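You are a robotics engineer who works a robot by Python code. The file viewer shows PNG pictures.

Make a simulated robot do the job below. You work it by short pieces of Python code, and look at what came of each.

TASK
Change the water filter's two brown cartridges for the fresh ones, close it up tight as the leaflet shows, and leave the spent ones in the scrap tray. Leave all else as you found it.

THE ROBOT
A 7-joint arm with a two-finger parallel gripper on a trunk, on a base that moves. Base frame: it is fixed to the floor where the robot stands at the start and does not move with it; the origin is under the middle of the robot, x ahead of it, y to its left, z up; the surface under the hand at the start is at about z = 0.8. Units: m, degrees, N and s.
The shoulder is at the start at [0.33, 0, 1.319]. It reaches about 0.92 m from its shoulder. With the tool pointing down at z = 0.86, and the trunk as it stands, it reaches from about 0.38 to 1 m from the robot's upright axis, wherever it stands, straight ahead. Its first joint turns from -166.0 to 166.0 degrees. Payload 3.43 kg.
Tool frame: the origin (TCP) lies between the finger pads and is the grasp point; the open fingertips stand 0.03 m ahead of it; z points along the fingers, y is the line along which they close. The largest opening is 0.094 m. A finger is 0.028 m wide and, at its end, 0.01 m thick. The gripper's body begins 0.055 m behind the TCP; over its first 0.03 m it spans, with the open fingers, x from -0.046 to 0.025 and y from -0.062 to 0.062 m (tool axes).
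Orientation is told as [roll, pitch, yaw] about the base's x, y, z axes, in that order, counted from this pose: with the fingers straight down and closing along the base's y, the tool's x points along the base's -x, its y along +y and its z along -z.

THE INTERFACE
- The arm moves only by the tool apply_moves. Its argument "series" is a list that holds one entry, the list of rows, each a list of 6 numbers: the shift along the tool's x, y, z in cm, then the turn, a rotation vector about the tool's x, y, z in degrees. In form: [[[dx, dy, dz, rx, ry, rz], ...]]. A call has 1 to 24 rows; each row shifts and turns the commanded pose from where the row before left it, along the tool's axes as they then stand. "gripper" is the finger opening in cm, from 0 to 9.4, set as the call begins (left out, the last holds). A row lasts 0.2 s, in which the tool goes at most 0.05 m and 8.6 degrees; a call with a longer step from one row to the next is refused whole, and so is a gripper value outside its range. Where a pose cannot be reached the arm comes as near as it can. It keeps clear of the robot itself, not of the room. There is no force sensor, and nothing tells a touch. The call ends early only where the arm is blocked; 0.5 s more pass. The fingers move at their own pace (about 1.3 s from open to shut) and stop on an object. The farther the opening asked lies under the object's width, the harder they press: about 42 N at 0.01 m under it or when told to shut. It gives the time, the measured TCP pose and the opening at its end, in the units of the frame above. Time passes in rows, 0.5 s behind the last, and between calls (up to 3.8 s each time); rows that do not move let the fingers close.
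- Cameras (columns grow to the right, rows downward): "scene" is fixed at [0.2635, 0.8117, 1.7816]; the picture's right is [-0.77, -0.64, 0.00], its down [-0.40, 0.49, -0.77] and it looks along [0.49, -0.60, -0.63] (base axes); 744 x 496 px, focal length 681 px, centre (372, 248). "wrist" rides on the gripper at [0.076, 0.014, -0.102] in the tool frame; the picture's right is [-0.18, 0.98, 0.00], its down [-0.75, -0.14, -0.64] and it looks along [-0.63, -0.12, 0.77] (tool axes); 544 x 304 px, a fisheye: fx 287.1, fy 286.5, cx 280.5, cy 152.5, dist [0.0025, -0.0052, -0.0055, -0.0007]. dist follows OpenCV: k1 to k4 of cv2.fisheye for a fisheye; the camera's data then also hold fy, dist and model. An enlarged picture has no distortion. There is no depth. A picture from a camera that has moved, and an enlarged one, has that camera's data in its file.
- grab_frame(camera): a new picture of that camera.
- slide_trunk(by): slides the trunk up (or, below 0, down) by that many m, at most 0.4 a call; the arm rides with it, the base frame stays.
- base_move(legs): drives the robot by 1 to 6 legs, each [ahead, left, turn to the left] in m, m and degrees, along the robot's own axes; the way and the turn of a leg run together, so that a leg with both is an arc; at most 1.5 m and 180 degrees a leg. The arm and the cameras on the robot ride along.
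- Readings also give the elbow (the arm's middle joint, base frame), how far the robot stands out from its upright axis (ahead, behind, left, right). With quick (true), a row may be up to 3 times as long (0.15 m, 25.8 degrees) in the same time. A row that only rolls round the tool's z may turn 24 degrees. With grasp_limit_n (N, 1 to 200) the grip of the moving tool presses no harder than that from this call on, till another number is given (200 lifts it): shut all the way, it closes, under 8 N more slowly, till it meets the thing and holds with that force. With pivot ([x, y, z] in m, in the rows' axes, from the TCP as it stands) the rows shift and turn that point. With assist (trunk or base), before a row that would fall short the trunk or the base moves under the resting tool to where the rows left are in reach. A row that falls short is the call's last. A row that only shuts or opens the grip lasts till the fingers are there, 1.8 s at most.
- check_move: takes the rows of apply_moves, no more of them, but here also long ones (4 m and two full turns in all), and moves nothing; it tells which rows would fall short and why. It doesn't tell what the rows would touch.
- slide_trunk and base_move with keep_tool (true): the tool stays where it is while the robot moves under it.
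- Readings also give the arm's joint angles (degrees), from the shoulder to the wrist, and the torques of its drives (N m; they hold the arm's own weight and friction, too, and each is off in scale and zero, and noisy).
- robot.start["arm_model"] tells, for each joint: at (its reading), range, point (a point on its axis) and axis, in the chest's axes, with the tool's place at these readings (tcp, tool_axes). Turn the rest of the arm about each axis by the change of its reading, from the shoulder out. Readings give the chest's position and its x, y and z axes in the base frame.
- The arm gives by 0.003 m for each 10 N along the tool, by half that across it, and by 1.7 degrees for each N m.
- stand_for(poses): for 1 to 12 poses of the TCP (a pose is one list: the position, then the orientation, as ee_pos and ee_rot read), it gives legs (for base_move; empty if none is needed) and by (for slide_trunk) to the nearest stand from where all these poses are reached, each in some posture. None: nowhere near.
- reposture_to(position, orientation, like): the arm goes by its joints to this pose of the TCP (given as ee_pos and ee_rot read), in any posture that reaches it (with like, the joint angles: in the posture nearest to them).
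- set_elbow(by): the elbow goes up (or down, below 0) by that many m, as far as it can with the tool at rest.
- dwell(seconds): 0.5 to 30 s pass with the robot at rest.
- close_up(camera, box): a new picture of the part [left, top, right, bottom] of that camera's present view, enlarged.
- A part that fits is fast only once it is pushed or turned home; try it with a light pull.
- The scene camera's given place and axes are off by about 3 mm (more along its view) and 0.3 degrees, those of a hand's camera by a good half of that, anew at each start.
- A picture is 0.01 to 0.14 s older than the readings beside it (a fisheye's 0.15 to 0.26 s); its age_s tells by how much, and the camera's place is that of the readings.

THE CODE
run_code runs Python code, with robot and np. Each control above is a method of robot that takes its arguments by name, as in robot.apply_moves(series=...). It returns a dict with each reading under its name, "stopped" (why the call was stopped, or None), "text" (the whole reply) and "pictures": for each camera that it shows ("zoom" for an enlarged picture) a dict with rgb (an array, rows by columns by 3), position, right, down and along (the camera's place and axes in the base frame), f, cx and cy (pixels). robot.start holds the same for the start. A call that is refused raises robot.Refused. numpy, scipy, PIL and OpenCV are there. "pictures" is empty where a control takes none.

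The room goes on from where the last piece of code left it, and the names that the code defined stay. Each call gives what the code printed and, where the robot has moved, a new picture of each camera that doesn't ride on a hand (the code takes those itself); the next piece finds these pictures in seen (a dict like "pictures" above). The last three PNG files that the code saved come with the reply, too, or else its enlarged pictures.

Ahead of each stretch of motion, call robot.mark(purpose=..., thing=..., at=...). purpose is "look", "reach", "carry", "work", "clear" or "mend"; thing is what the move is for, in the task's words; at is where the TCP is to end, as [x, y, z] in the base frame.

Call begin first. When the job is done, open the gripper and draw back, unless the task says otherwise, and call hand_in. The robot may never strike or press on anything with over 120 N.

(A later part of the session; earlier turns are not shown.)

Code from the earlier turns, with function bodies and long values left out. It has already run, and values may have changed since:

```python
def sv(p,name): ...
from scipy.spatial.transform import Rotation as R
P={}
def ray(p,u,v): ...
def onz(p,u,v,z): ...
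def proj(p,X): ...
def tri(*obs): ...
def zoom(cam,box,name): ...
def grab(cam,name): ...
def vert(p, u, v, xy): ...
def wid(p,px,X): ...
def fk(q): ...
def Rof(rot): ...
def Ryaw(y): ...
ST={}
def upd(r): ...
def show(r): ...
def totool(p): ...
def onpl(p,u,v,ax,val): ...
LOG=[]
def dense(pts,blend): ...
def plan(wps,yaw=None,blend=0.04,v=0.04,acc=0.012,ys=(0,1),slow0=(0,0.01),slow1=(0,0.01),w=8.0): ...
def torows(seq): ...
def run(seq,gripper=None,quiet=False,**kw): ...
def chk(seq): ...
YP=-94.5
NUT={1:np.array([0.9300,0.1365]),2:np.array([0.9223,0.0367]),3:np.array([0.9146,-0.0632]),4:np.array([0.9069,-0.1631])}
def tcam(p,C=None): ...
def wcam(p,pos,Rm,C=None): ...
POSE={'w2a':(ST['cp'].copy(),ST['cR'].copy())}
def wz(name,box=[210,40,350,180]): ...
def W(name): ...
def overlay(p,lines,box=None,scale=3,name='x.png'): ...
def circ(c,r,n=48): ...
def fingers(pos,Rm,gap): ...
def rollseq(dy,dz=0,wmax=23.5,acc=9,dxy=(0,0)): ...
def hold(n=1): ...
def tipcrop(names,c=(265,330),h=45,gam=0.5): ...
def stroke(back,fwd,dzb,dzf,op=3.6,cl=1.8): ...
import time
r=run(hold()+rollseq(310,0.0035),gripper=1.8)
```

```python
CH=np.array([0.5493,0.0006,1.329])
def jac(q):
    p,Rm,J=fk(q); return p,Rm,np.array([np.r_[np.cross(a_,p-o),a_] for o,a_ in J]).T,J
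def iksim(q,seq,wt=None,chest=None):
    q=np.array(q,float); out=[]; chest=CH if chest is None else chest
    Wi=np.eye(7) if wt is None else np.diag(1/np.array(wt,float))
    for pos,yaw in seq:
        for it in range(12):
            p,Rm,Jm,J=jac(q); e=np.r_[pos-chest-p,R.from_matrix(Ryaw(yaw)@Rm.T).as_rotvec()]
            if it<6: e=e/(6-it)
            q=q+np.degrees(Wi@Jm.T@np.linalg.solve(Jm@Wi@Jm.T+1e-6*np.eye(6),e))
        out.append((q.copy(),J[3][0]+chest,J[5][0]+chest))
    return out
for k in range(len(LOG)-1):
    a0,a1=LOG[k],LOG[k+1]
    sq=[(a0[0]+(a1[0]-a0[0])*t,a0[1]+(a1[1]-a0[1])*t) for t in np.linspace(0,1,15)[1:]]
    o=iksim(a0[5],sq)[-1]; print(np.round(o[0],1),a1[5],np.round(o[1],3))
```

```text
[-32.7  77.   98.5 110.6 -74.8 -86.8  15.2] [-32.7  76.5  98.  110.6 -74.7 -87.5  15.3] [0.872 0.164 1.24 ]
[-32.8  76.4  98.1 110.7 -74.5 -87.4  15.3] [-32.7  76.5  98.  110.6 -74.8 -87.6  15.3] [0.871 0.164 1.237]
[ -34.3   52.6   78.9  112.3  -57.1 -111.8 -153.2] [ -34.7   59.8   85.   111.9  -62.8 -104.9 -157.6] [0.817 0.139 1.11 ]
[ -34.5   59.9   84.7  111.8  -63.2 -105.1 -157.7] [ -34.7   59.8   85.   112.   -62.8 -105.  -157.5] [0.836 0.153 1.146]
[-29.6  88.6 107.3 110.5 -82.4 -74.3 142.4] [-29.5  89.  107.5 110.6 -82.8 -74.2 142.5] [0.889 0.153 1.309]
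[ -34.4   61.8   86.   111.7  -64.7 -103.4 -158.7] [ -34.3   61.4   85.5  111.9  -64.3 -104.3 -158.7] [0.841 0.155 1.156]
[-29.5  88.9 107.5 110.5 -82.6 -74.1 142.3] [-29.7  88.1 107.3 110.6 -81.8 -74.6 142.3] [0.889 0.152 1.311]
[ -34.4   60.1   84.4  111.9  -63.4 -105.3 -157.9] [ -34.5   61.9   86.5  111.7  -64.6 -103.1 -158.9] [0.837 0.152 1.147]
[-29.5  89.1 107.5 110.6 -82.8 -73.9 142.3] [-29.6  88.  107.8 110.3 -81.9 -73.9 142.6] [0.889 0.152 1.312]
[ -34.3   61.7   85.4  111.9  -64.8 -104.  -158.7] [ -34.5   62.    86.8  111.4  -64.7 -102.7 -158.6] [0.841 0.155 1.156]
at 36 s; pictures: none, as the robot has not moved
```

```python
def sim(seq,every=3):
    ch=np.array(ST['r']['chest position']); o=iksim(ST['q'],seq,chest=ch)
    E=np.array([x[1] for x in o]); Q=np.array([x[0] for x in o])
    print(len(seq),'rows; q end',np.round(Q[-1],0),'elbow end',np.round(E[-1],3),'elbow min z',round(E[:,2].min(),3),'at',np.round(E[E[:,2].argmin()],3),'j7',np.round([Q[:,6].min(),Q[:,6].max()]), 'j6',np.round([Q[:,5].min(),Q[:,5].max()]),'j4',np.round([Q[:,3].min(),Q[:,3].max()]))
    return o
PARK={4:np.array([0.785,0.04]),3:np.array([0.789,0.09]),2:np.array([0.793,0.14]),1:np.array([0.797,0.19])}
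seq=plan([[*NUT[4],1.075],[*PARK[4],1.03],[*PARK[4],0.8335]],yaw=YP,blend=[0.035,0.09],ys=(0.06,0.75),slow0=(0.018,0.01),slow1=(0.012,0.006),w=18)
o=sim(seq)
for (p_,y_),x in zip(seq,o): print(np.round(p_,3),round(y_),np.round(x[1],3))
```

```text
21 rows; q end [-69.  73. 133. 118. -51. -64.  29.] elbow end [0.701 0.315 1.205] elbow min z 1.167 at [0.843 0.156 1.167] j7 [-160.   29.] j6 [-106.  -64.] j4 [112. 136.]
[ 0.905 -0.164  1.022] 86 [0.843 0.156 1.167]
[ 0.905 -0.164  1.032] 86 [0.846 0.155 1.172]
[ 0.905 -0.163  1.046] 85 [0.85  0.155 1.178]
[ 0.899 -0.154  1.067] 81 [0.851 0.163 1.19 ]
[ 0.884 -0.128  1.067] 66 [0.838 0.19  1.197]
[ 0.872 -0.108  1.063] 49 [0.826 0.213 1.204]
[ 0.86  -0.087  1.058] 32 [0.811 0.236 1.213]
[ 0.848 -0.067  1.054] 14 [0.795 0.257 1.224]
[ 0.836 -0.047  1.049] -3 [0.777 0.278 1.236]
[ 0.824 -0.027  1.044] -20 [0.758 0.297 1.249]
[ 0.813 -0.007  1.036] -37 [0.737 0.314 1.263]
[0.802 0.01  1.024] -55 [0.719 0.327 1.275]
[0.794 0.025 1.006] -72 [0.707 0.335 1.286]
[0.788 0.035 0.98 ] -88 [0.703 0.337 1.29 ]
[0.785 0.04  0.943] -94 [0.703 0.335 1.275]
[0.785 0.04  0.905] -94 [0.703 0.329 1.249]
[0.785 0.04  0.873] -94 [0.702 0.323 1.229]
[0.785 0.04  0.853] -94 [0.702 0.319 1.217]
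[0.785 0.04  0.844] -94 [0.702 0.317 1.211]
[0.785 0.04  0.838] -94 [0.701 0.316 1.208]
[0.785 0.04  0.834] -94 [0.701 0.315 1.205]
at 36 s; pictures: none, as the robot has not moved
```

```python
robot.mark(purpose='carry',thing='filter nut 4',at=[*PARK[4],0.8335])
try:
    r=run(seq)
except robot.Refused as ex:
    print('refused',ex)
print(r['elbow'],r['chest position'])
p=wz('w13'); w=grab('wrist','w13f'); POSE['w13f']=POSE['w13']
```

```text
refused row 5 steps farther than a row can; nothing moved
[0.8426, 0.1552, 1.1679] [0.5494, 0.0009, 1.3366]
at 36 s; pictures: scene, w13.png, w13f.png
```

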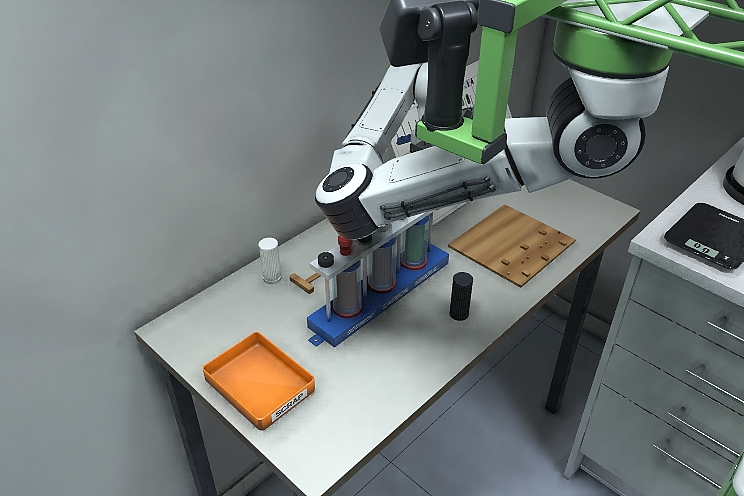

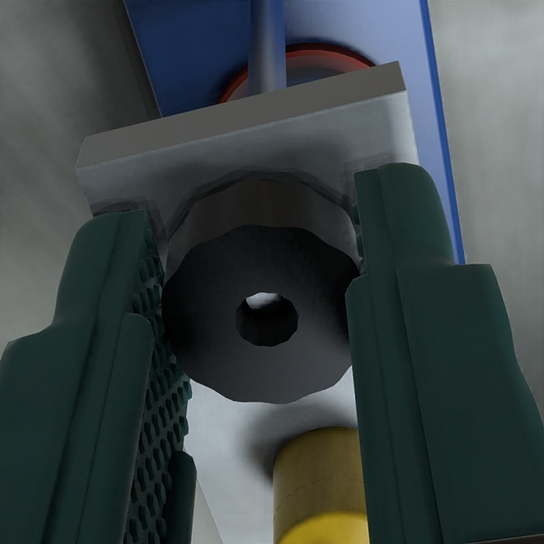

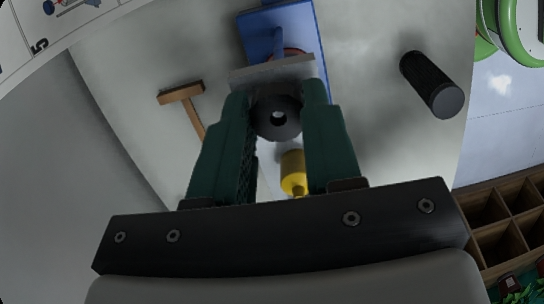

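```python
PARK={4:np.array([0.785,0.055]),3:np.array([0.789,0.115]),2:np.array([0.793,0.175]),1:np.array([0.797,0.235])}
YN=-49.5
seq=plan([[*NUT[4],1.075],[*PARK[4],1.03],[*PARK[4],0.8335]],yaw=YN,blend=[0.035,0.09],ys=(0.03,0.92),slow0=(0.018,0.01),slow1=(0.012,0.006),w=8.4)
o=sim(seq)
r=run(seq)
print(r['elbow'],r['chest position'])
p=wz('w13'); w=grab('wrist','w13f'); POSE['w13f']=POSE['w13']
```

```text
24 rows; q end [-73.  72. 132. 118. -51. -65. -11.] elbow end [0.675 0.324 1.199] elbow min z 1.167 at [0.843 0.156 1.167] j7 [-160.  -11.] j6 [-107.  -65.] j4 [112. 136.]
t=40.5 p=[0.7853, 0.0556, 0.8359] rot=[-0.1, 0.2, -49.5] gap=0.0278 q=[-72.8, 73.1, 132.4, 118.5, -51.7, -64.8, -11.7] tq=[0.59, 13.39, -4.64, 3.48, -0.57, 0.09, 0.0] meas-cmd(mm)=[0.3 0.6 2.4]
[0.6797, 0.3238, 1.2012] [0.5483, 0.0013, 1.3355]
at 41 s; pictures: scene, w13.png, w13f.png
```

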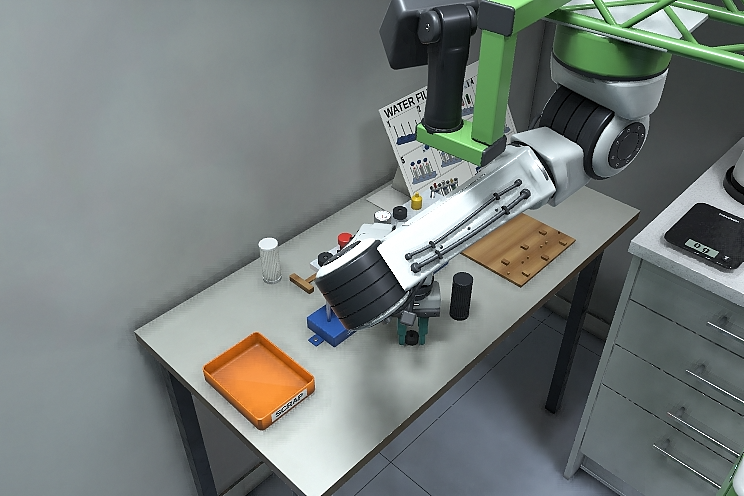

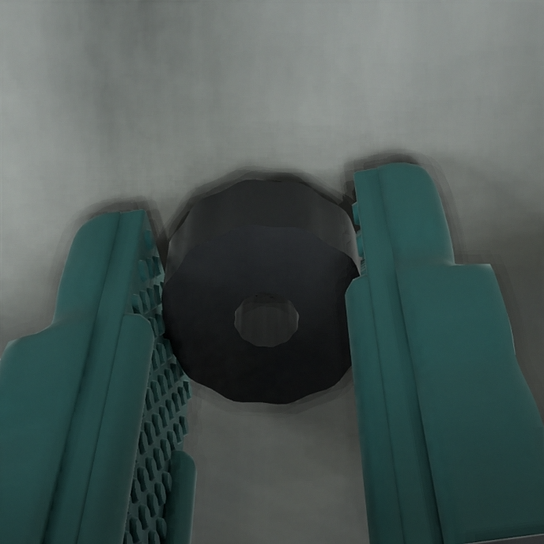

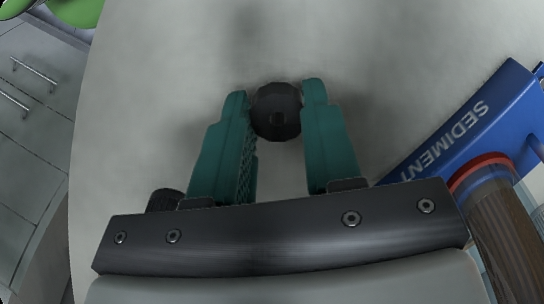

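```python
ux=np.array([np.sin(np.radians(4.45)),np.cos(np.radians(4.45))])
for k in (1,2,3): NUT[k]=NUT[4]+ux*0.1*(4-k)
print(NUT)
PARKED={4:dict(p=ST['cp'].copy(),meas=ST['p'].copy())}
def simfull(seq):
    ch=np.array(ST['r']['chest position']); return iksim(ST['q'],seq,chest=ch)
for y in (-200,-215,-230):
    seq=plan([[*PARK[4],1.02],[*NUT[3],1.095],[*NUT[3],1.05]],yaw=y,blend=[0.10,0.035],ys=(0.03,1.0),slow0=(0.012,0.012),w=8.4)
    o=sim(seq)
    s2=seq+[(np.r_[NUT[3],1.012],y)]+[(np.r_[NUT[3],1.012],y+d) for d in np.linspace(0,335,15)[1:]]
    o=simfull(s2); print(y,np.round(o[len(seq)][0]),np.round(o[-1][0]),o[-1][1])
for (p_,y_) in seq: print(np.round(p_,3),round(y_))
```

```text
{1: array([0.9281, 0.1355]), 2: array([0.9203, 0.0358]), 3: array([ 0.9126, -0.0639]), 4: array([ 0.9048, -0.1636])}
23 rows; q end [-42. 104. 115. 116. -92. -62. 129.] elbow end [0.842 0.219 1.409] elbow min z 1.205 at [0.678 0.326 1.205] j7 [-12. 130.] j6 [-67. -58.] j4 [116. 134.]
-200 [-40. 100. 119. 114. -88. -60. 128.] [ -45.   90.  110.  114.  -82.  -72. -206.] [0.8355 0.2387 1.3245]
24 rows; q end [-41. 105. 116. 116. -93. -60. 145.] elbow end [0.842 0.216 1.416] elbow min z 1.206 at [0.678 0.326 1.206] j7 [-12. 145.] j6 [-67. -56.] j4 [116. 134.]
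-215 [-40. 101. 120. 114. -89. -58. 143.] [ -43.   94.  113.  114.  -84.  -67. -191.] [0.8422 0.23   1.3499]
26 rows; q end [-41. 106. 117. 116. -94. -59. 160.] elbow end [0.843 0.212 1.422] elbow min z 1.206 at [0.678 0.326 1.206] j7 [-12. 160.] j6 [-66. -54.] j4 [116. 134.]
-230 [-39. 102. 121. 114. -89. -57. 158.] [ -41.   99.  117.  114.  -87.  -62. -177.] [0.8482 0.2192 1.3742]
[0.785 0.055 0.841] -50
[0.785 0.055 0.856] -50
[0.785 0.055 0.88 ] -55
[0.785 0.055 0.902] -63
[0.785 0.055 0.917] -71
[0.785 0.055 0.931] -79
[0.786 0.054 0.944] -88
[0.788 0.053 0.958] -96
[0.79  0.05  0.971] -104
[0.793 0.047 0.984] -112
[0.797 0.044 0.996] -121
[0.802 0.039 1.007] -129
[0.808 0.033 1.018] -137
[0.815 0.027 1.028] -146
[0.823 0.02  1.037] -154
[0.831 0.012 1.045] -162
[0.839 0.004 1.051] -170
[ 0.848 -0.004  1.057] -179
[ 0.857 -0.012  1.062] -187
[ 0.866 -0.021  1.068] -195
[ 0.875 -0.029  1.073] -203
[ 0.885 -0.038  1.079] -212
[ 0.896 -0.049  1.084] -220
[ 0.911 -0.062  1.075] -227
[ 0.913 -0.064  1.057] -230
[ 0.913 -0.064  1.05 ] -230
at 41 s; pictures: none, as the robot has not moved
```

```python
robot.mark(purpose='clear',thing='filter nut 4',at=[*PARK[4],0.87])
r=run(hold(),gripper=3.5)
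robot.mark(purpose='reach',thing='filter nut 3',at=[*NUT[3],1.012])
r=run(seq); print(r['elbow'],r['text'].split('joints allow')[1][:50])
p=wz('w14',[210,20,350,160]); w=grab('wrist','w14f'); POSE['w14f']=POSE['w14']; p=zoom('scene',[340,160,460,240],'s14')
```

```text
t=41.5 p=[0.7843, 0.0553, 0.8339] rot=[-0.1, 0.1, -49.5] gap=0.0347 q=[-72.8, 73.0, 132.5, 118.4, -51.4, -64.7, -11.8] tq=[-0.52, 15.12, -5.97, 3.97, -0.93, -0.05, 0.06] meas-cmd(mm)=[-0.7  0.3  0.4]
t=44.4 p=[0.8078, 0.0348, 1.0199] rot=[-0.1, -0.1, -137.4] gap=0.0347 q=[-72.4, 82.7, 105.9, 135.0, -73.7, -84.2, 73.0] tq=[-0.46, 15.11, -6.57, 2.42, -0.84, 0.03, 0.04] meas-cmd(mm)=[-0.5  1.6  1.8]
t=47.5 p=[0.9124, -0.0642, 1.0502] rot=[0.0, -0.1, 130.1] gap=0.0347 q=[-48.7, 82.7, 94.6, 117.4, -81.4, -89.4, 161.0] tq=[-0.44, 16.92, -8.91, 0.94, -0.89, 0.1, -0.02] meas-cmd(mm)=[-0.2 -0.3  0.2]
[0.8209, 0.2538, 1.2645]  a turn about the tool's z of: [10.0, -340.0]
trun
at 47 s; pictures: scene, w14.png, w14f.png, s14.png
```

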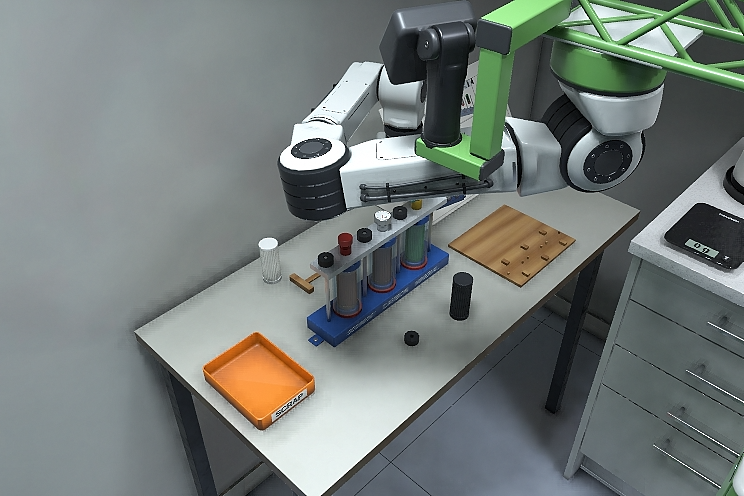

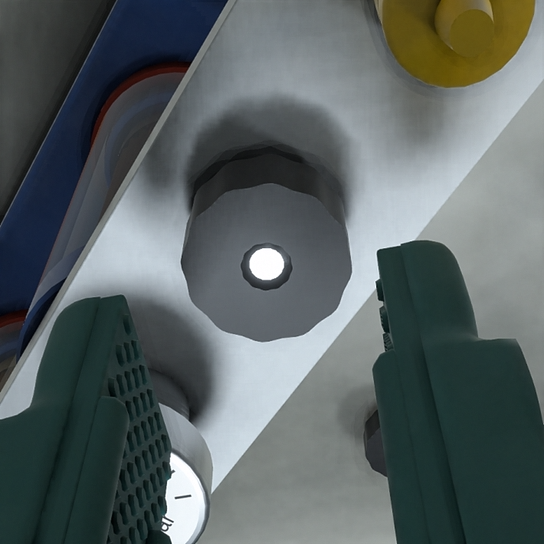

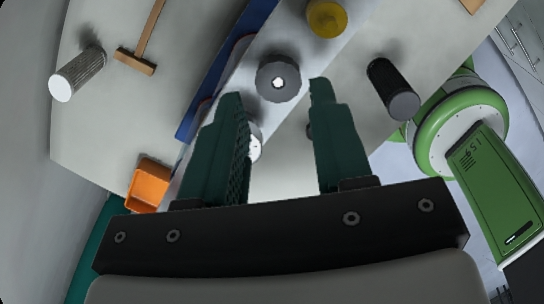

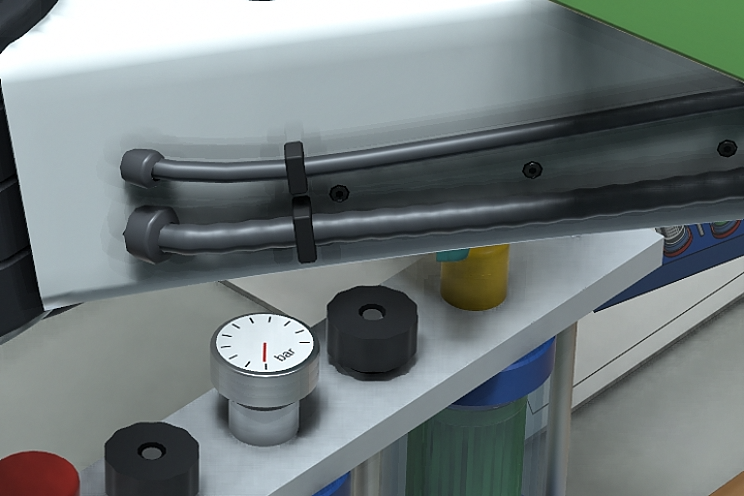

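```python
X=onz(W('w14'),267,266.5,0.989); print(X,X[:2]-NUT[3], onpl(tcam(P['w14']),267,266.5,2,0.061))
print('yellow tip',onz(W('w14'),471,33,1.0054))
seq=[(np.r_[NUT[3],1.012],-230)]+[(np.r_[NUT[3],1.012],-230+d) for d in np.linspace(0,330,15)[1:]]
o=sim(seq)
```

```text
[ 0.9127 -0.0637  0.989 ] [0.0001 0.0002] [-0.0001 -0.0002  0.061 ]
yellow tip [ 0.9091 -0.1138  1.0054]
15 rows; q end [ -42.   32.   55.  121.  -37. -134. -136.] elbow end [0.728 0.122 1.011] elbow min z 1.011 at [0.728 0.122 1.011] j7 [-136.  162.] j6 [-134.  -87.] j4 [116. 121.]
at 47 s; pictures: none, as the robot has not moved
```

```python
r=run(plan([[*NUT[3],1.0115]],v=0.02,slow1=(0.025,0.011)))
p=wz('w15')
robot.mark(purpose='work',thing='filter nut 3: unscrew',at=[*NUT[3],1.016])
r=run(hold()+rollseq(330,0.0012),gripper=1.8); print(r['elbow'],r['text'].split('joints allow')[1][:50])
p=wz('w16'); p=zoom('scene',[340,160,460,240],'s16')
```

```text
t=48.8 p=[0.9112, -0.0611, 1.0117] rot=[0.0, -0.1, 130.1] gap=0.0347 q=[-49.1, 79.6, 98.5, 116.2, -76.9, -87.2, 161.8] tq=[-0.46, 16.94, -8.38, 1.52, -0.94, 0.08, 0.04] meas-cmd(mm)=[-1.4  2.8  0.2]
t=53.0 p=[0.9109, -0.0639, 1.012] rot=[-0.1, -0.2, 100.2] gap=0.0271 q=[-50.8, 67.1, 89.6, 116.6, -69.3, -100.5, -163.9] tq=[1.06, 16.01, -9.53, 3.51, -1.49, 0.13, 0.01] meas-cmd(mm)=[-1.7  0.  -0.7]
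[0.7943, 0.2437, 1.1741]  a turn about the tool's z of: [220.0, -10.0]
trun
at 53 s; pictures: scene, w15.png, w16.png, s16.png
```

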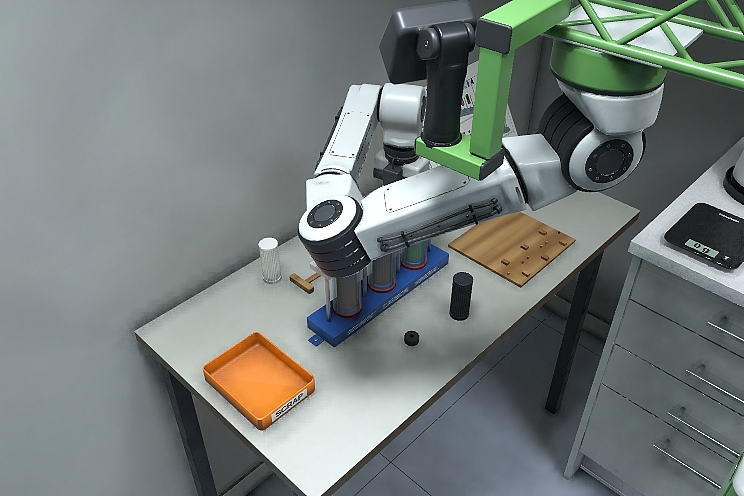

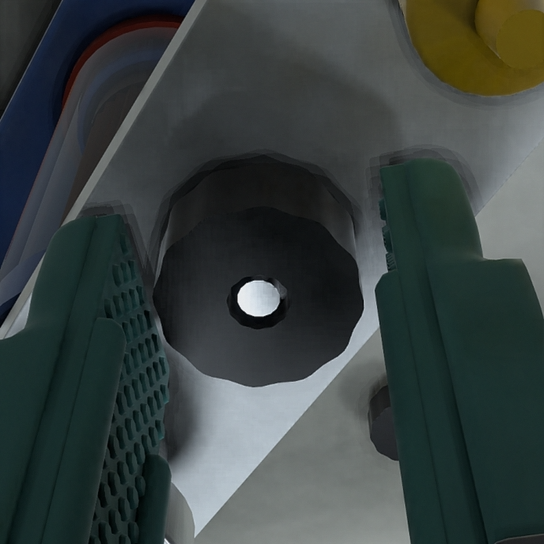

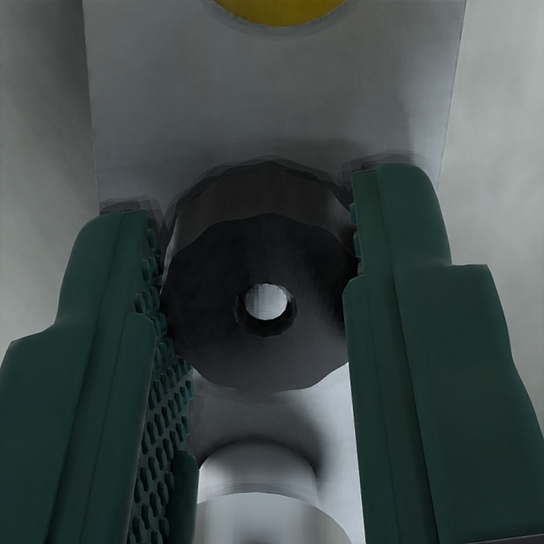

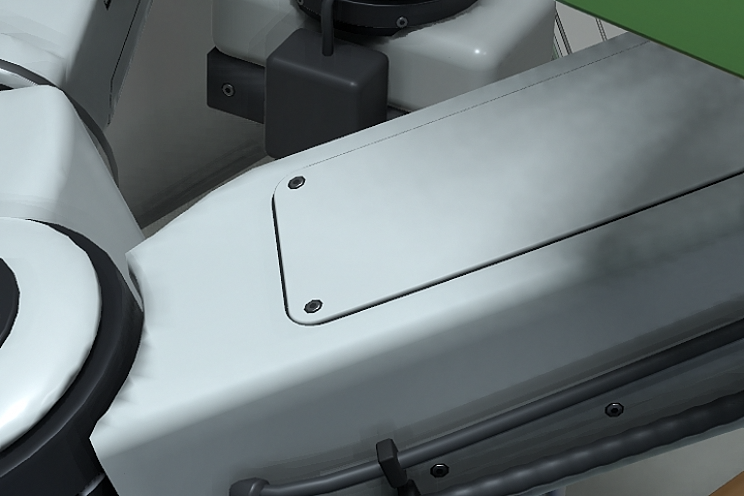

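```python
seq=hold()+rollseq(-330,-0.0002,dxy=(0.0003,-0.0007)); chk(seq)
r=run(seq,gripper=3.5); print(r['elbow'])
p=wz('w17'); p=zoom('scene',[340,160,460,240],'s17')
```

```text
17 rows every row is in reach
t=57.3 p=[0.9122, -0.0632, 1.0144] rot=[0.3, -0.2, 129.7] gap=0.035 q=[-47.4, 86.5, 102.9, 115.8, -81.4, -80.1, 160.7] tq=[0.45, 17.16, -8.51, 0.87, -0.9, -0.03, 0.0] meas-cmd(mm)=[-0.7  1.4  1.9]
[0.8279, 0.2483, 1.2815]
at 57 s; pictures: scene, w17.png, s17.png
```

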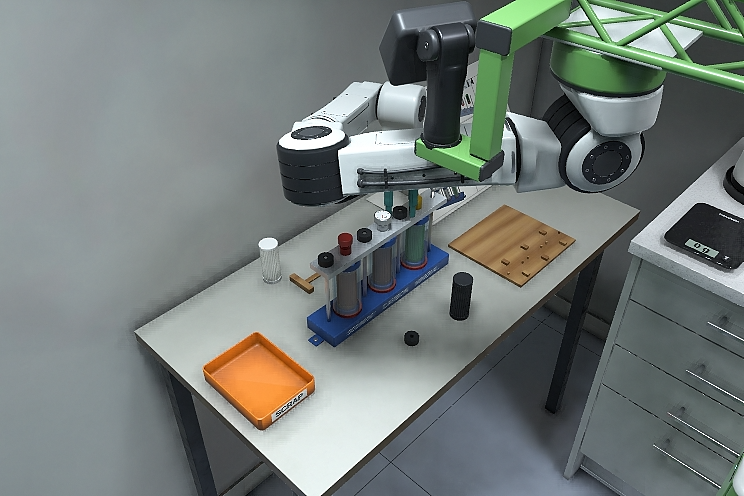

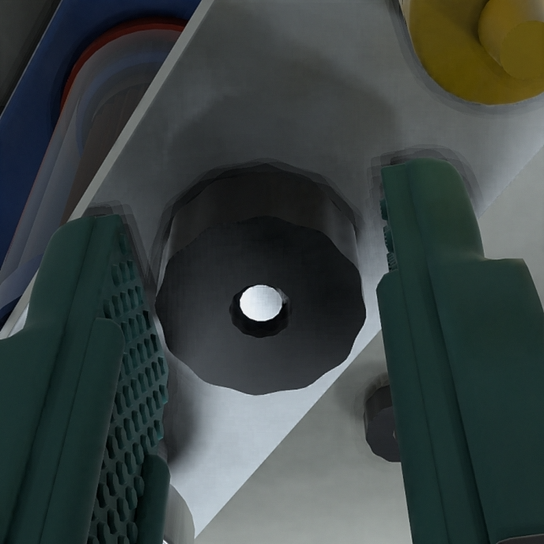

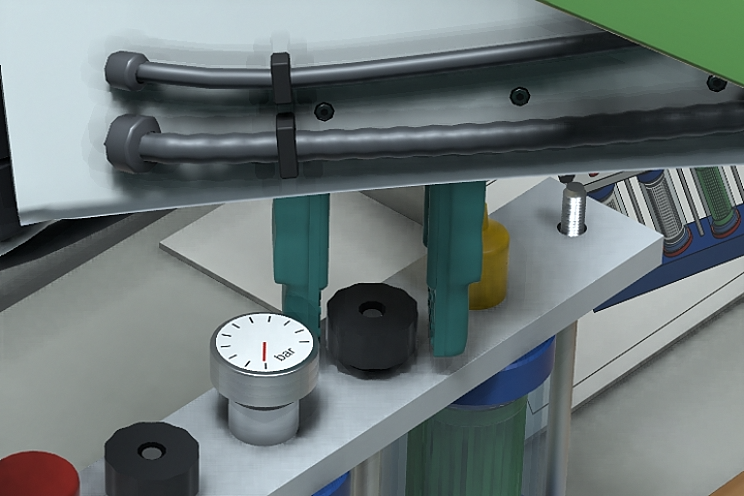

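```python
r=run(hold()+rollseq(330,0.0012),gripper=1.8); p=wz('w18')
r=run(hold()+rollseq(-330,-0.0002),gripper=3.5); p=wz('w19')
r=run(hold()+rollseq(330,0.0035),gripper=1.8); p=wz('w20'); print(r['elbow'])
tipcrop(['w16','w18','w19','w20'],c=(265,310),h=38)
```

```text
t=61.6 p=[0.9126, -0.0642, 1.016] rot=[0.2, -0.2, 100.0] gap=0.027 q=[-50.7, 64.4, 87.2, 116.6, -67.9, -103.7, -162.5] tq=[1.27, 14.47, -7.44, 3.85, -1.19, 0.14, -0.04] meas-cmd(mm)=[-0.3  0.4  2.3]
t=65.7 p=[0.9112, -0.064, 1.0168] rot=[-0.2, 0.1, 129.9] gap=0.035 q=[-47.4, 86.3, 103.1, 116.1, -80.6, -80.0, 160.4] tq=[0.1, 17.79, -8.88, 0.98, -1.03, -0.09, 0.03] meas-cmd(mm)=[-1.7  0.6  3.3]
t=70.1 p=[0.9119, -0.0628, 1.017] rot=[-0.1, 0.1, 100.1] gap=0.0269 q=[-50.7, 66.4, 88.3, 116.9, -69.3, -101.8, -163.6] tq=[0.66, 16.03, -10.14, 4.59, -1.83, 0.12, 0.03] meas-cmd(mm)=[-1.   1.8 -0. ]
[0.7929, 0.2406, 1.1675]
at 70 s; pictures: scene, w19.png, w20.png, x.png
```

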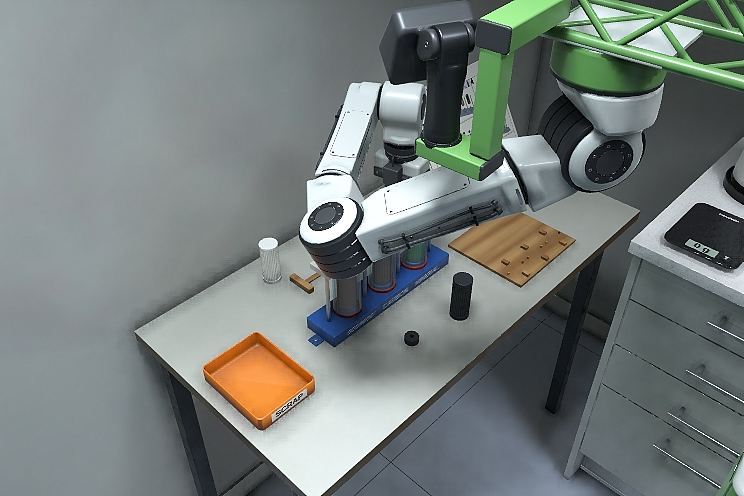

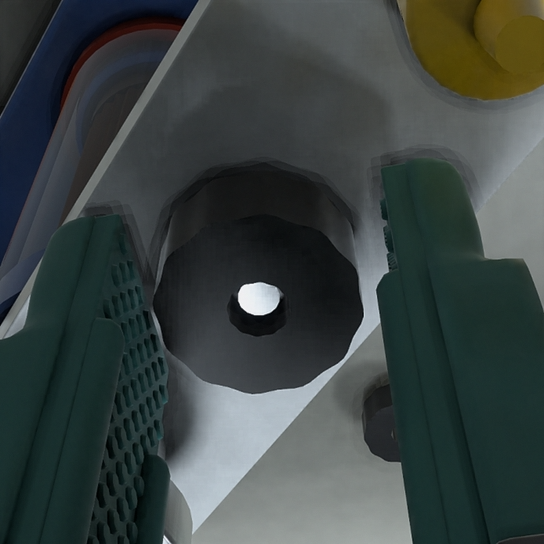

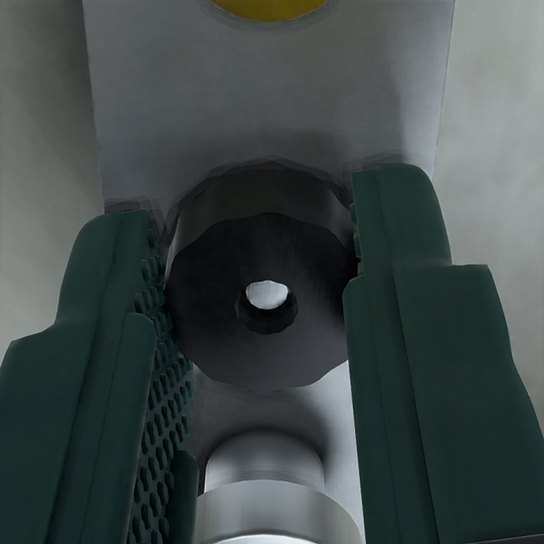

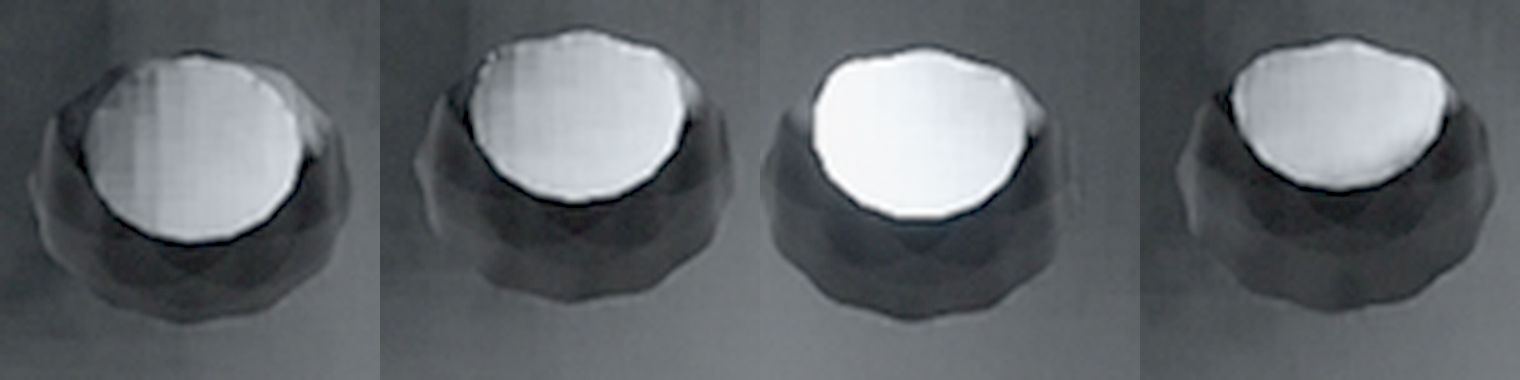

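```python
r=run(hold()+rollseq(-195,-0.0025),gripper=3.5); p=wz('w21')
r=run(hold()+rollseq(130,0.003),gripper=1.8); p=wz('w22'); print(r['elbow'])
tipcrop(['w20','w21','w22'],c=(265,310),h=42)
```

```text
t=72.9 p=[0.9116, -0.0632, 1.0164] rot=[-0.1, 0.0, -95.1] gap=0.0351 q=[-48.0, 85.0, 101.5, 116.2, -80.4, -82.0, 25.8] tq=[-0.38, 16.92, -8.47, 1.48, -0.81, -0.02, 0.01] meas-cmd(mm)=[-1.3  1.4  1.9]
t=75.6 p=[0.9118, -0.0642, 1.0207] rot=[0.1, -0.2, 35.2] gap=0.0276 q=[-49.8, 74.2, 93.3, 116.6, -74.3, -94.3, -101.7] tq=[0.03, 16.54, -8.81, 2.36, -0.99, -0.14, 0.0] meas-cmd(mm)=[-1.1  0.4  3.2]
[0.8065, 0.2493, 1.2125]
at 76 s; pictures: scene, w21.png, w22.png, x.png
```

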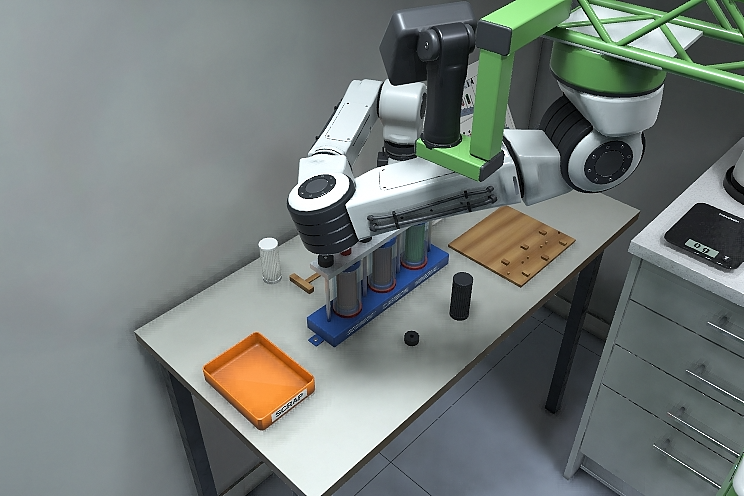

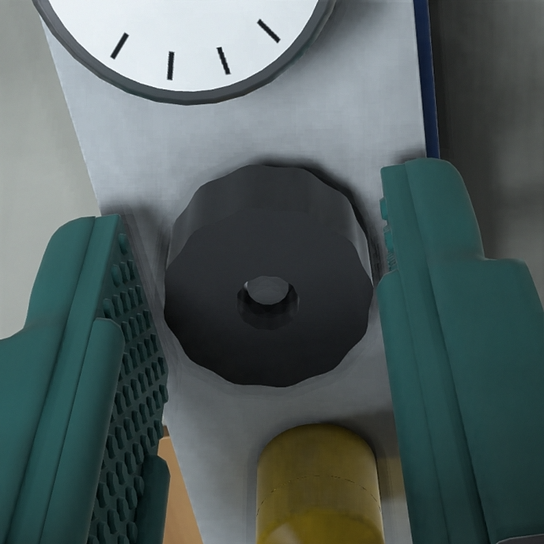

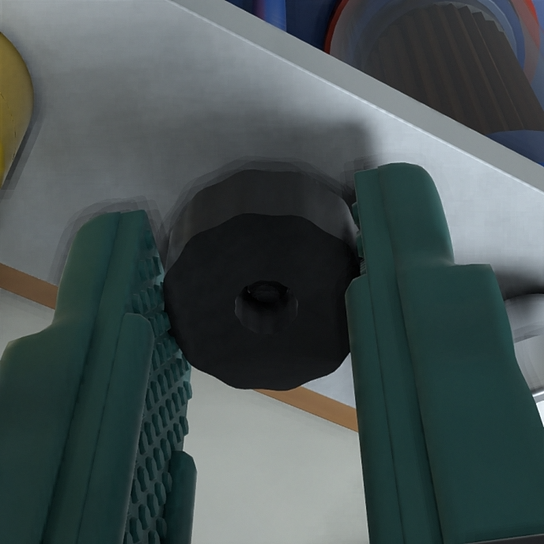

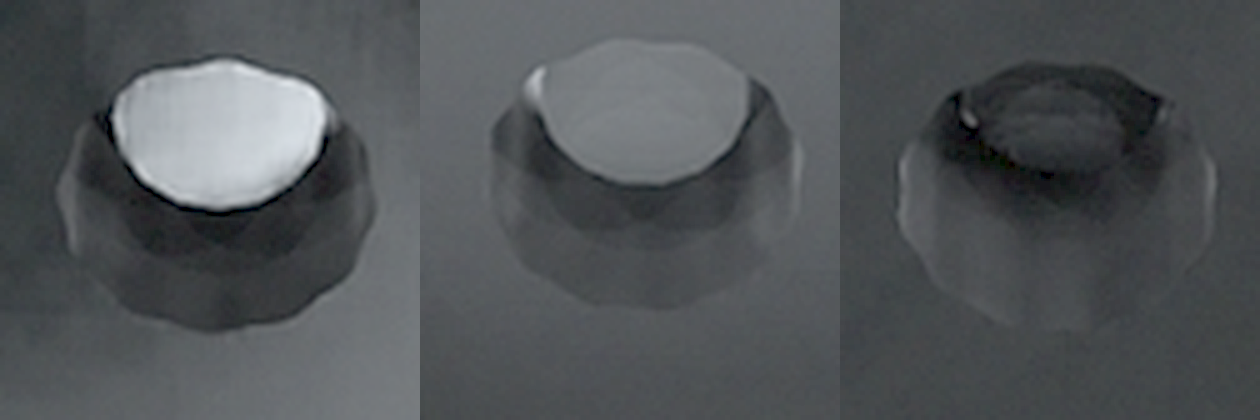

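```python
def park_nut(k,zp,yaw):
    seq=plan([[*ST['cp'][:2],1.08],[*PARK[k],1.03],[*PARK[k],zp]],yaw=yaw,blend=[0.035,0.09],ys=(0.05,0.9),slow0=(0.018,0.01),slow1=(0.012,0.006),w=8.4)
    sim(seq); robot.mark(purpose='carry',thing=f'filter nut {k}',at=[*PARK[k],zp])
    r=run(seq); wz(f'park{k}')
    PARKED[k]=dict(p=ST['cp'].copy(),meas=ST['p'].copy(),yaw=yaw)
park_nut(3,0.8365,-70)
for y in (-190,-205):
    seq=plan([[*PARK[3],1.02],[*NUT[2],1.095],[*NUT[2],1.05]],yaw=y,blend=[0.10,0.035],ys=(0.03,1.0),slow0=(0.012,0.012),w=8.4); sim(seq)
```

```text
21 rows; q end [-86.  74. 128. 118. -56. -67.  25.] elbow end [0.604 0.347 1.19 ] elbow min z 1.19 at [0.604 0.347 1.19 ] j7 [-102.   25.] j6 [-97. -67.] j4 [116. 134.]
t=80.1 p=[0.787, 0.1145, 0.8384] rot=[-0.2, 0.0, -70.0] gap=0.0276 q=[-86.1, 73.8, 127.5, 118.4, -55.7, -67.6, 25.3] tq=[-0.98, 14.92, -5.74, 3.7, -0.58, -0.15, 0.07] meas-cmd(mm)=[-2.  -0.5  1.9]
19 rows; q end [-60. 100. 107. 116. -91. -70. 136.] elbow end [0.762 0.303 1.366] elbow min z 1.192 at [0.603 0.349 1.192] j7 [ 25. 136.] j6 [-72. -67.] j4 [116. 132.]
21 rows; q end [-60. 101. 108. 116. -92. -69. 151.] elbow end [0.763 0.302 1.371] elbow min z 1.192 at [0.603 0.349 1.192] j7 [ 25. 151.] j6 [-70. -65.] j4 [116. 132.]
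at 80 s; pictures: scene, park3.png
```

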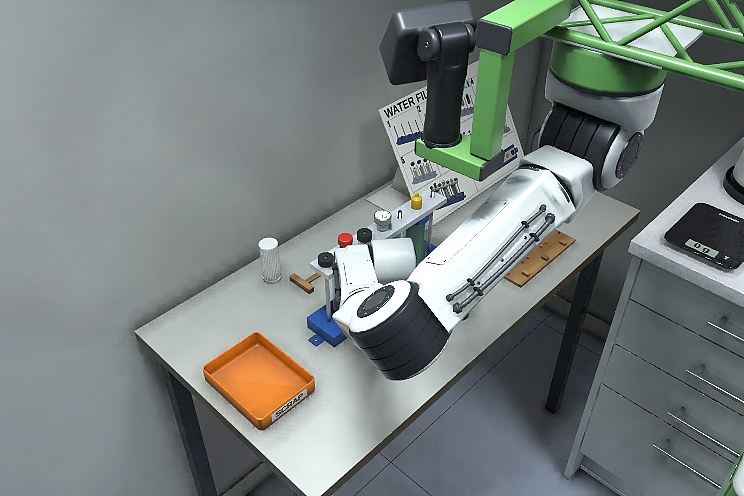

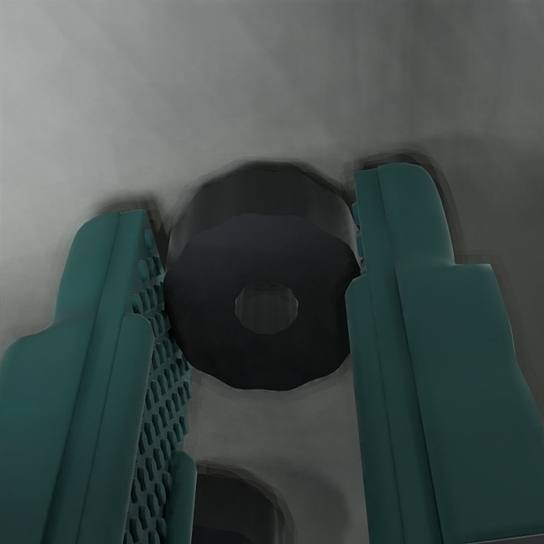

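```python
def leave_to_nut(kprev,k,yaw):
    seq=plan([[*ST['cp'][:2],1.02],[*NUT[k],1.095],[*NUT[k],1.05]],yaw=yaw,blend=[0.10,0.035],ys=(0.03,1.0),slow0=(0.012,0.012),w=8.4); sim(seq)
    robot.mark(purpose='clear',thing=f'filter nut {kprev}',at=[*ST['cp'][:2],0.87])
    r=run(hold(),gripper=3.5)
    robot.mark(purpose='reach',thing=f'filter nut {k}',at=[*NUT[k],1.011])
    r=run(seq); print(r['elbow'],r['text'].split('joints allow')[1][:50])
    wz(f'hov{k}',[210,20,350,160])
leave_to_nut(3,2,-205)
print(proj(tcam(P['hov2']),[0,0,0.061]))
```

```text
21 rows; q end [-60. 101. 108. 116. -92. -69. 151.] elbow end [0.763 0.302 1.371] elbow min z 1.192 at [0.603 0.349 1.192] j7 [ 25. 151.] j6 [-70. -65.] j4 [116. 132.]
t=80.9 p=[0.7869, 0.1147, 0.838] rot=[-0.2, 0.0, -70.0] gap=0.0345 q=[-86.1, 73.8, 127.6, 118.4, -55.6, -67.5, 25.3] tq=[0.39, 14.32, -6.42, 3.89, -0.87, -0.11, 0.0] meas-cmd(mm)=[-2.1 -0.3  1.5]
t=85.5 p=[0.9199, 0.0365, 1.0528] rot=[0.1, -0.2, 154.8] gap=0.0345 q=[-64.4, 78.9, 92.1, 116.5, -79.3, -93.2, 153.3] tq=[-0.6, 16.76, -8.38, 1.52, -0.89, 0.0, -0.03] meas-cmd(mm)=[-0.4  0.7  2.8]
[0.7413, 0.3155, 1.2468]  a turn about the tool's z of: [20.0, -330.0]
trun
[268.0235 266.0253]
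at 86 s; pictures: scene, hov2.png
```

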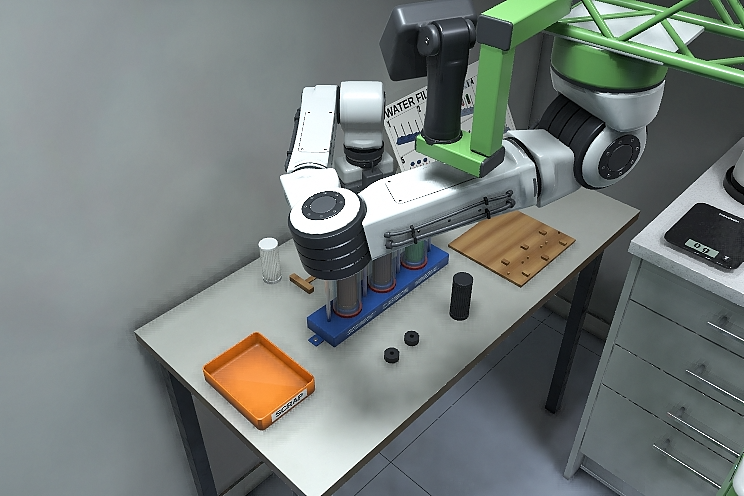

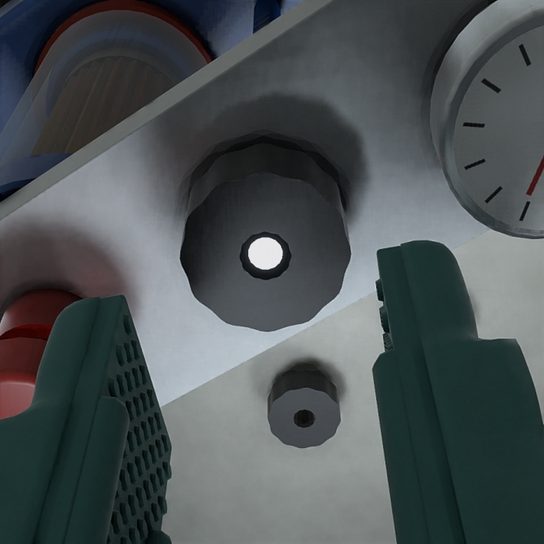

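```python
NUT[2]=NUT[2]+np.array([0.0008,0.0])
r=run(plan([[*NUT[2],1.011]],v=0.02,slow1=(0.025,0.011)))
p=wz('n2_0')
robot.mark(purpose='work',thing='filter nut 2: unscrew',at=[*NUT[2],1.017])
r=run(hold()+rollseq(282,0.001),gripper=1.8); print(r['elbow']); p=wz('n2_1')
r=run(hold()+rollseq(-282,0.0),gripper=3.5); p=wz('n2_1b')
tipcrop(['n2_0','n2_1','n2_1b'],c=(265,310),h=42)
```

```text
t=86.8 p=[0.9202, 0.0369, 1.0117] rot=[0.0, -0.2, 154.9] gap=0.0345 q=[-64.9, 75.8, 96.0, 115.0, -74.7, -90.8, 154.4] tq=[-0.44, 16.58, -8.71, 2.09, -0.96, 0.04, 0.04] meas-cmd(mm)=[-0.9  1.1  0.7]
t=91.2 p=[0.92, 0.0365, 1.0122] rot=[0.2, -0.1, 76.8] gap=0.0272 q=[-65.8, 67.2, 89.6, 115.6, -69.4, -100.1, -124.6] tq=[0.09, 16.95, -9.24, 2.37, -0.81, 0.02, 0.11] meas-cmd(mm)=[-1.1  0.7  0.2]
[0.7246, 0.2979, 1.1751]
t=95.1 p=[0.9208, 0.0377, 1.0141] rot=[-0.1, 0.0, 154.7] gap=0.0351 q=[-63.3, 82.9, 101.3, 114.9, -78.6, -83.0, 152.3] tq=[0.15, 17.82, -7.73, 0.93, -1.01, 0.03, -0.03] meas-cmd(mm)=[-0.3  1.9  2.1]
at 95 s; pictures: scene, n2_1.png, n2_1b.png, x.png
```

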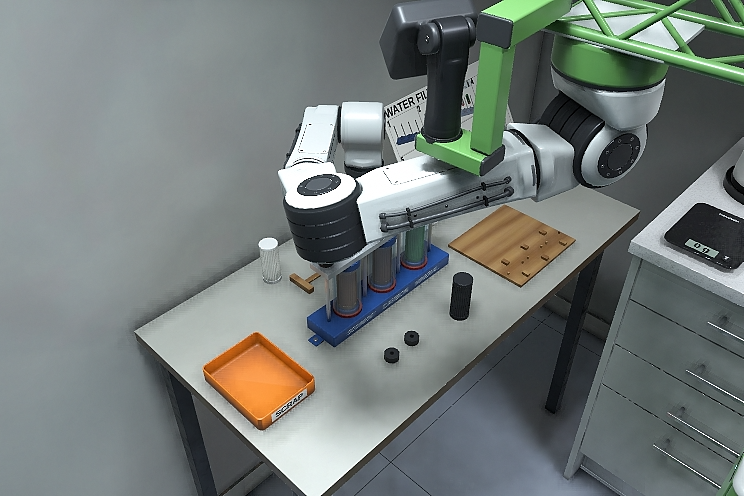

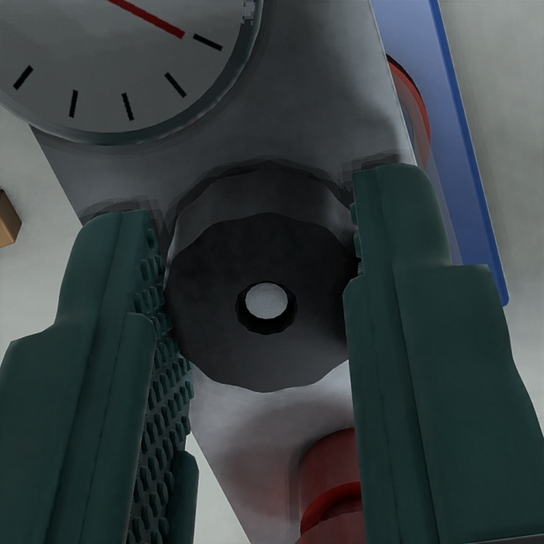

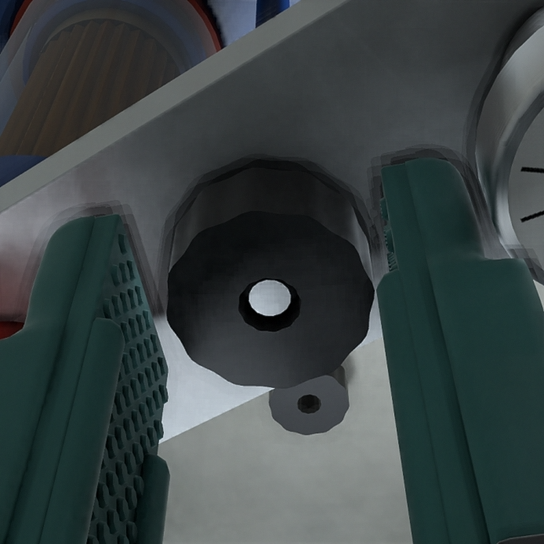

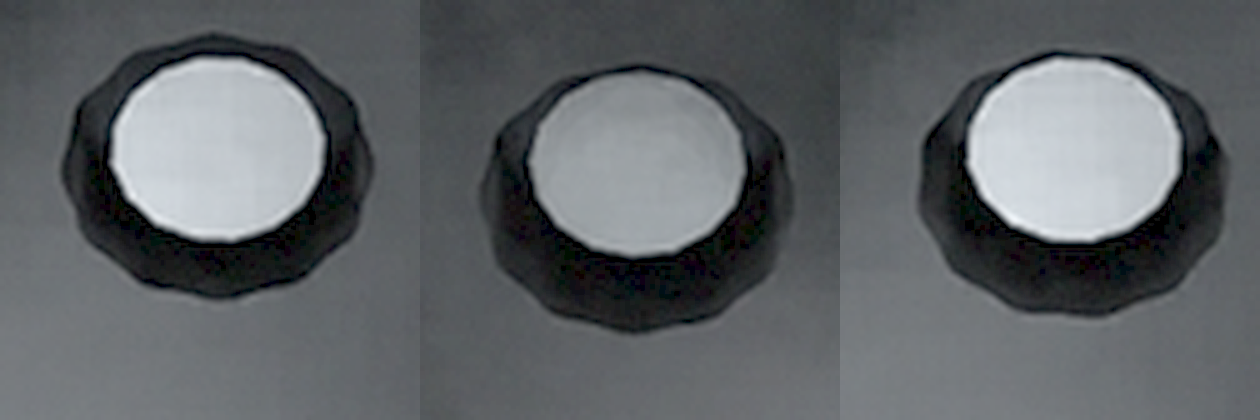

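```python
r=run(hold()+rollseq(282,0.001),gripper=1.8)
r=run(hold()+rollseq(-282,0.0),gripper=3.5)
r=run(hold()+rollseq(282,0.001),gripper=1.8); p=wz('n2_3')
r=run(hold()+rollseq(-282,0.0),gripper=3.5)
r=run(hold()+rollseq(282,0.0035),gripper=1.8); p=wz('n2_4'); print(r['elbow'])
tipcrop(['n2_1','n2_3','n2_4'],c=(265,310),h=42)
```

```text
t=99.3 p=[0.9195, 0.0366, 1.0169] rot=[-0.2, -0.1, 76.8] gap=0.0277 q=[-65.8, 68.4, 90.1, 115.9, -70.2, -99.0, -125.3] tq=[-0.49, 16.25, -8.08, 1.98, -0.64, -0.15, 0.05] meas-cmd(mm)=[-1.6  0.8  3.9]
t=103.5 p=[0.9195, 0.0364, 1.0165] rot=[0.2, -0.3, 154.6] gap=0.0347 q=[-63.3, 82.7, 101.3, 114.8, -78.9, -83.2, 152.5] tq=[-0.22, 16.84, -9.05, 1.02, -1.0, -0.11, 0.03] meas-cmd(mm)=[-1.6  0.6  3.5]
t=107.3 p=[0.9194, 0.0368, 1.0171] rot=[-0.3, 0.0, 76.9] gap=0.027 q=[-66.0, 68.6, 90.5, 115.9, -70.2, -98.6, -125.2] tq=[-1.57, 17.02, -8.89, 2.36, -0.82, -0.62, -0.02] meas-cmd(mm)=[-1.7  1.   3.1]
t=111.2 p=[0.9209, 0.0358, 1.0169] rot=[-0.1, -0.1, 154.8] gap=0.0352 q=[-63.3, 84.1, 101.0, 115.2, -79.8, -82.7, 152.1] tq=[0.24, 17.34, -8.48, 0.79, -0.97, -0.01, 0.01] meas-cmd(mm)=[-0.2  0.   2.9]
t=115.1 p=[0.9189, 0.0369, 1.0202] rot=[0.3, 0.0, 76.9] gap=0.0276 q=[-65.5, 70.4, 91.2, 115.4, -72.0, -97.4, -125.8] tq=[-1.05, 16.85, -8.5, 1.88, -0.71, -0.33, 0.1] meas-cmd(mm)=[-2.2  1.1  2.7]
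[0.7246, 0.3038, 1.1974]
at 115 s; pictures: scene, n2_3.png, n2_4.png, x.png
```

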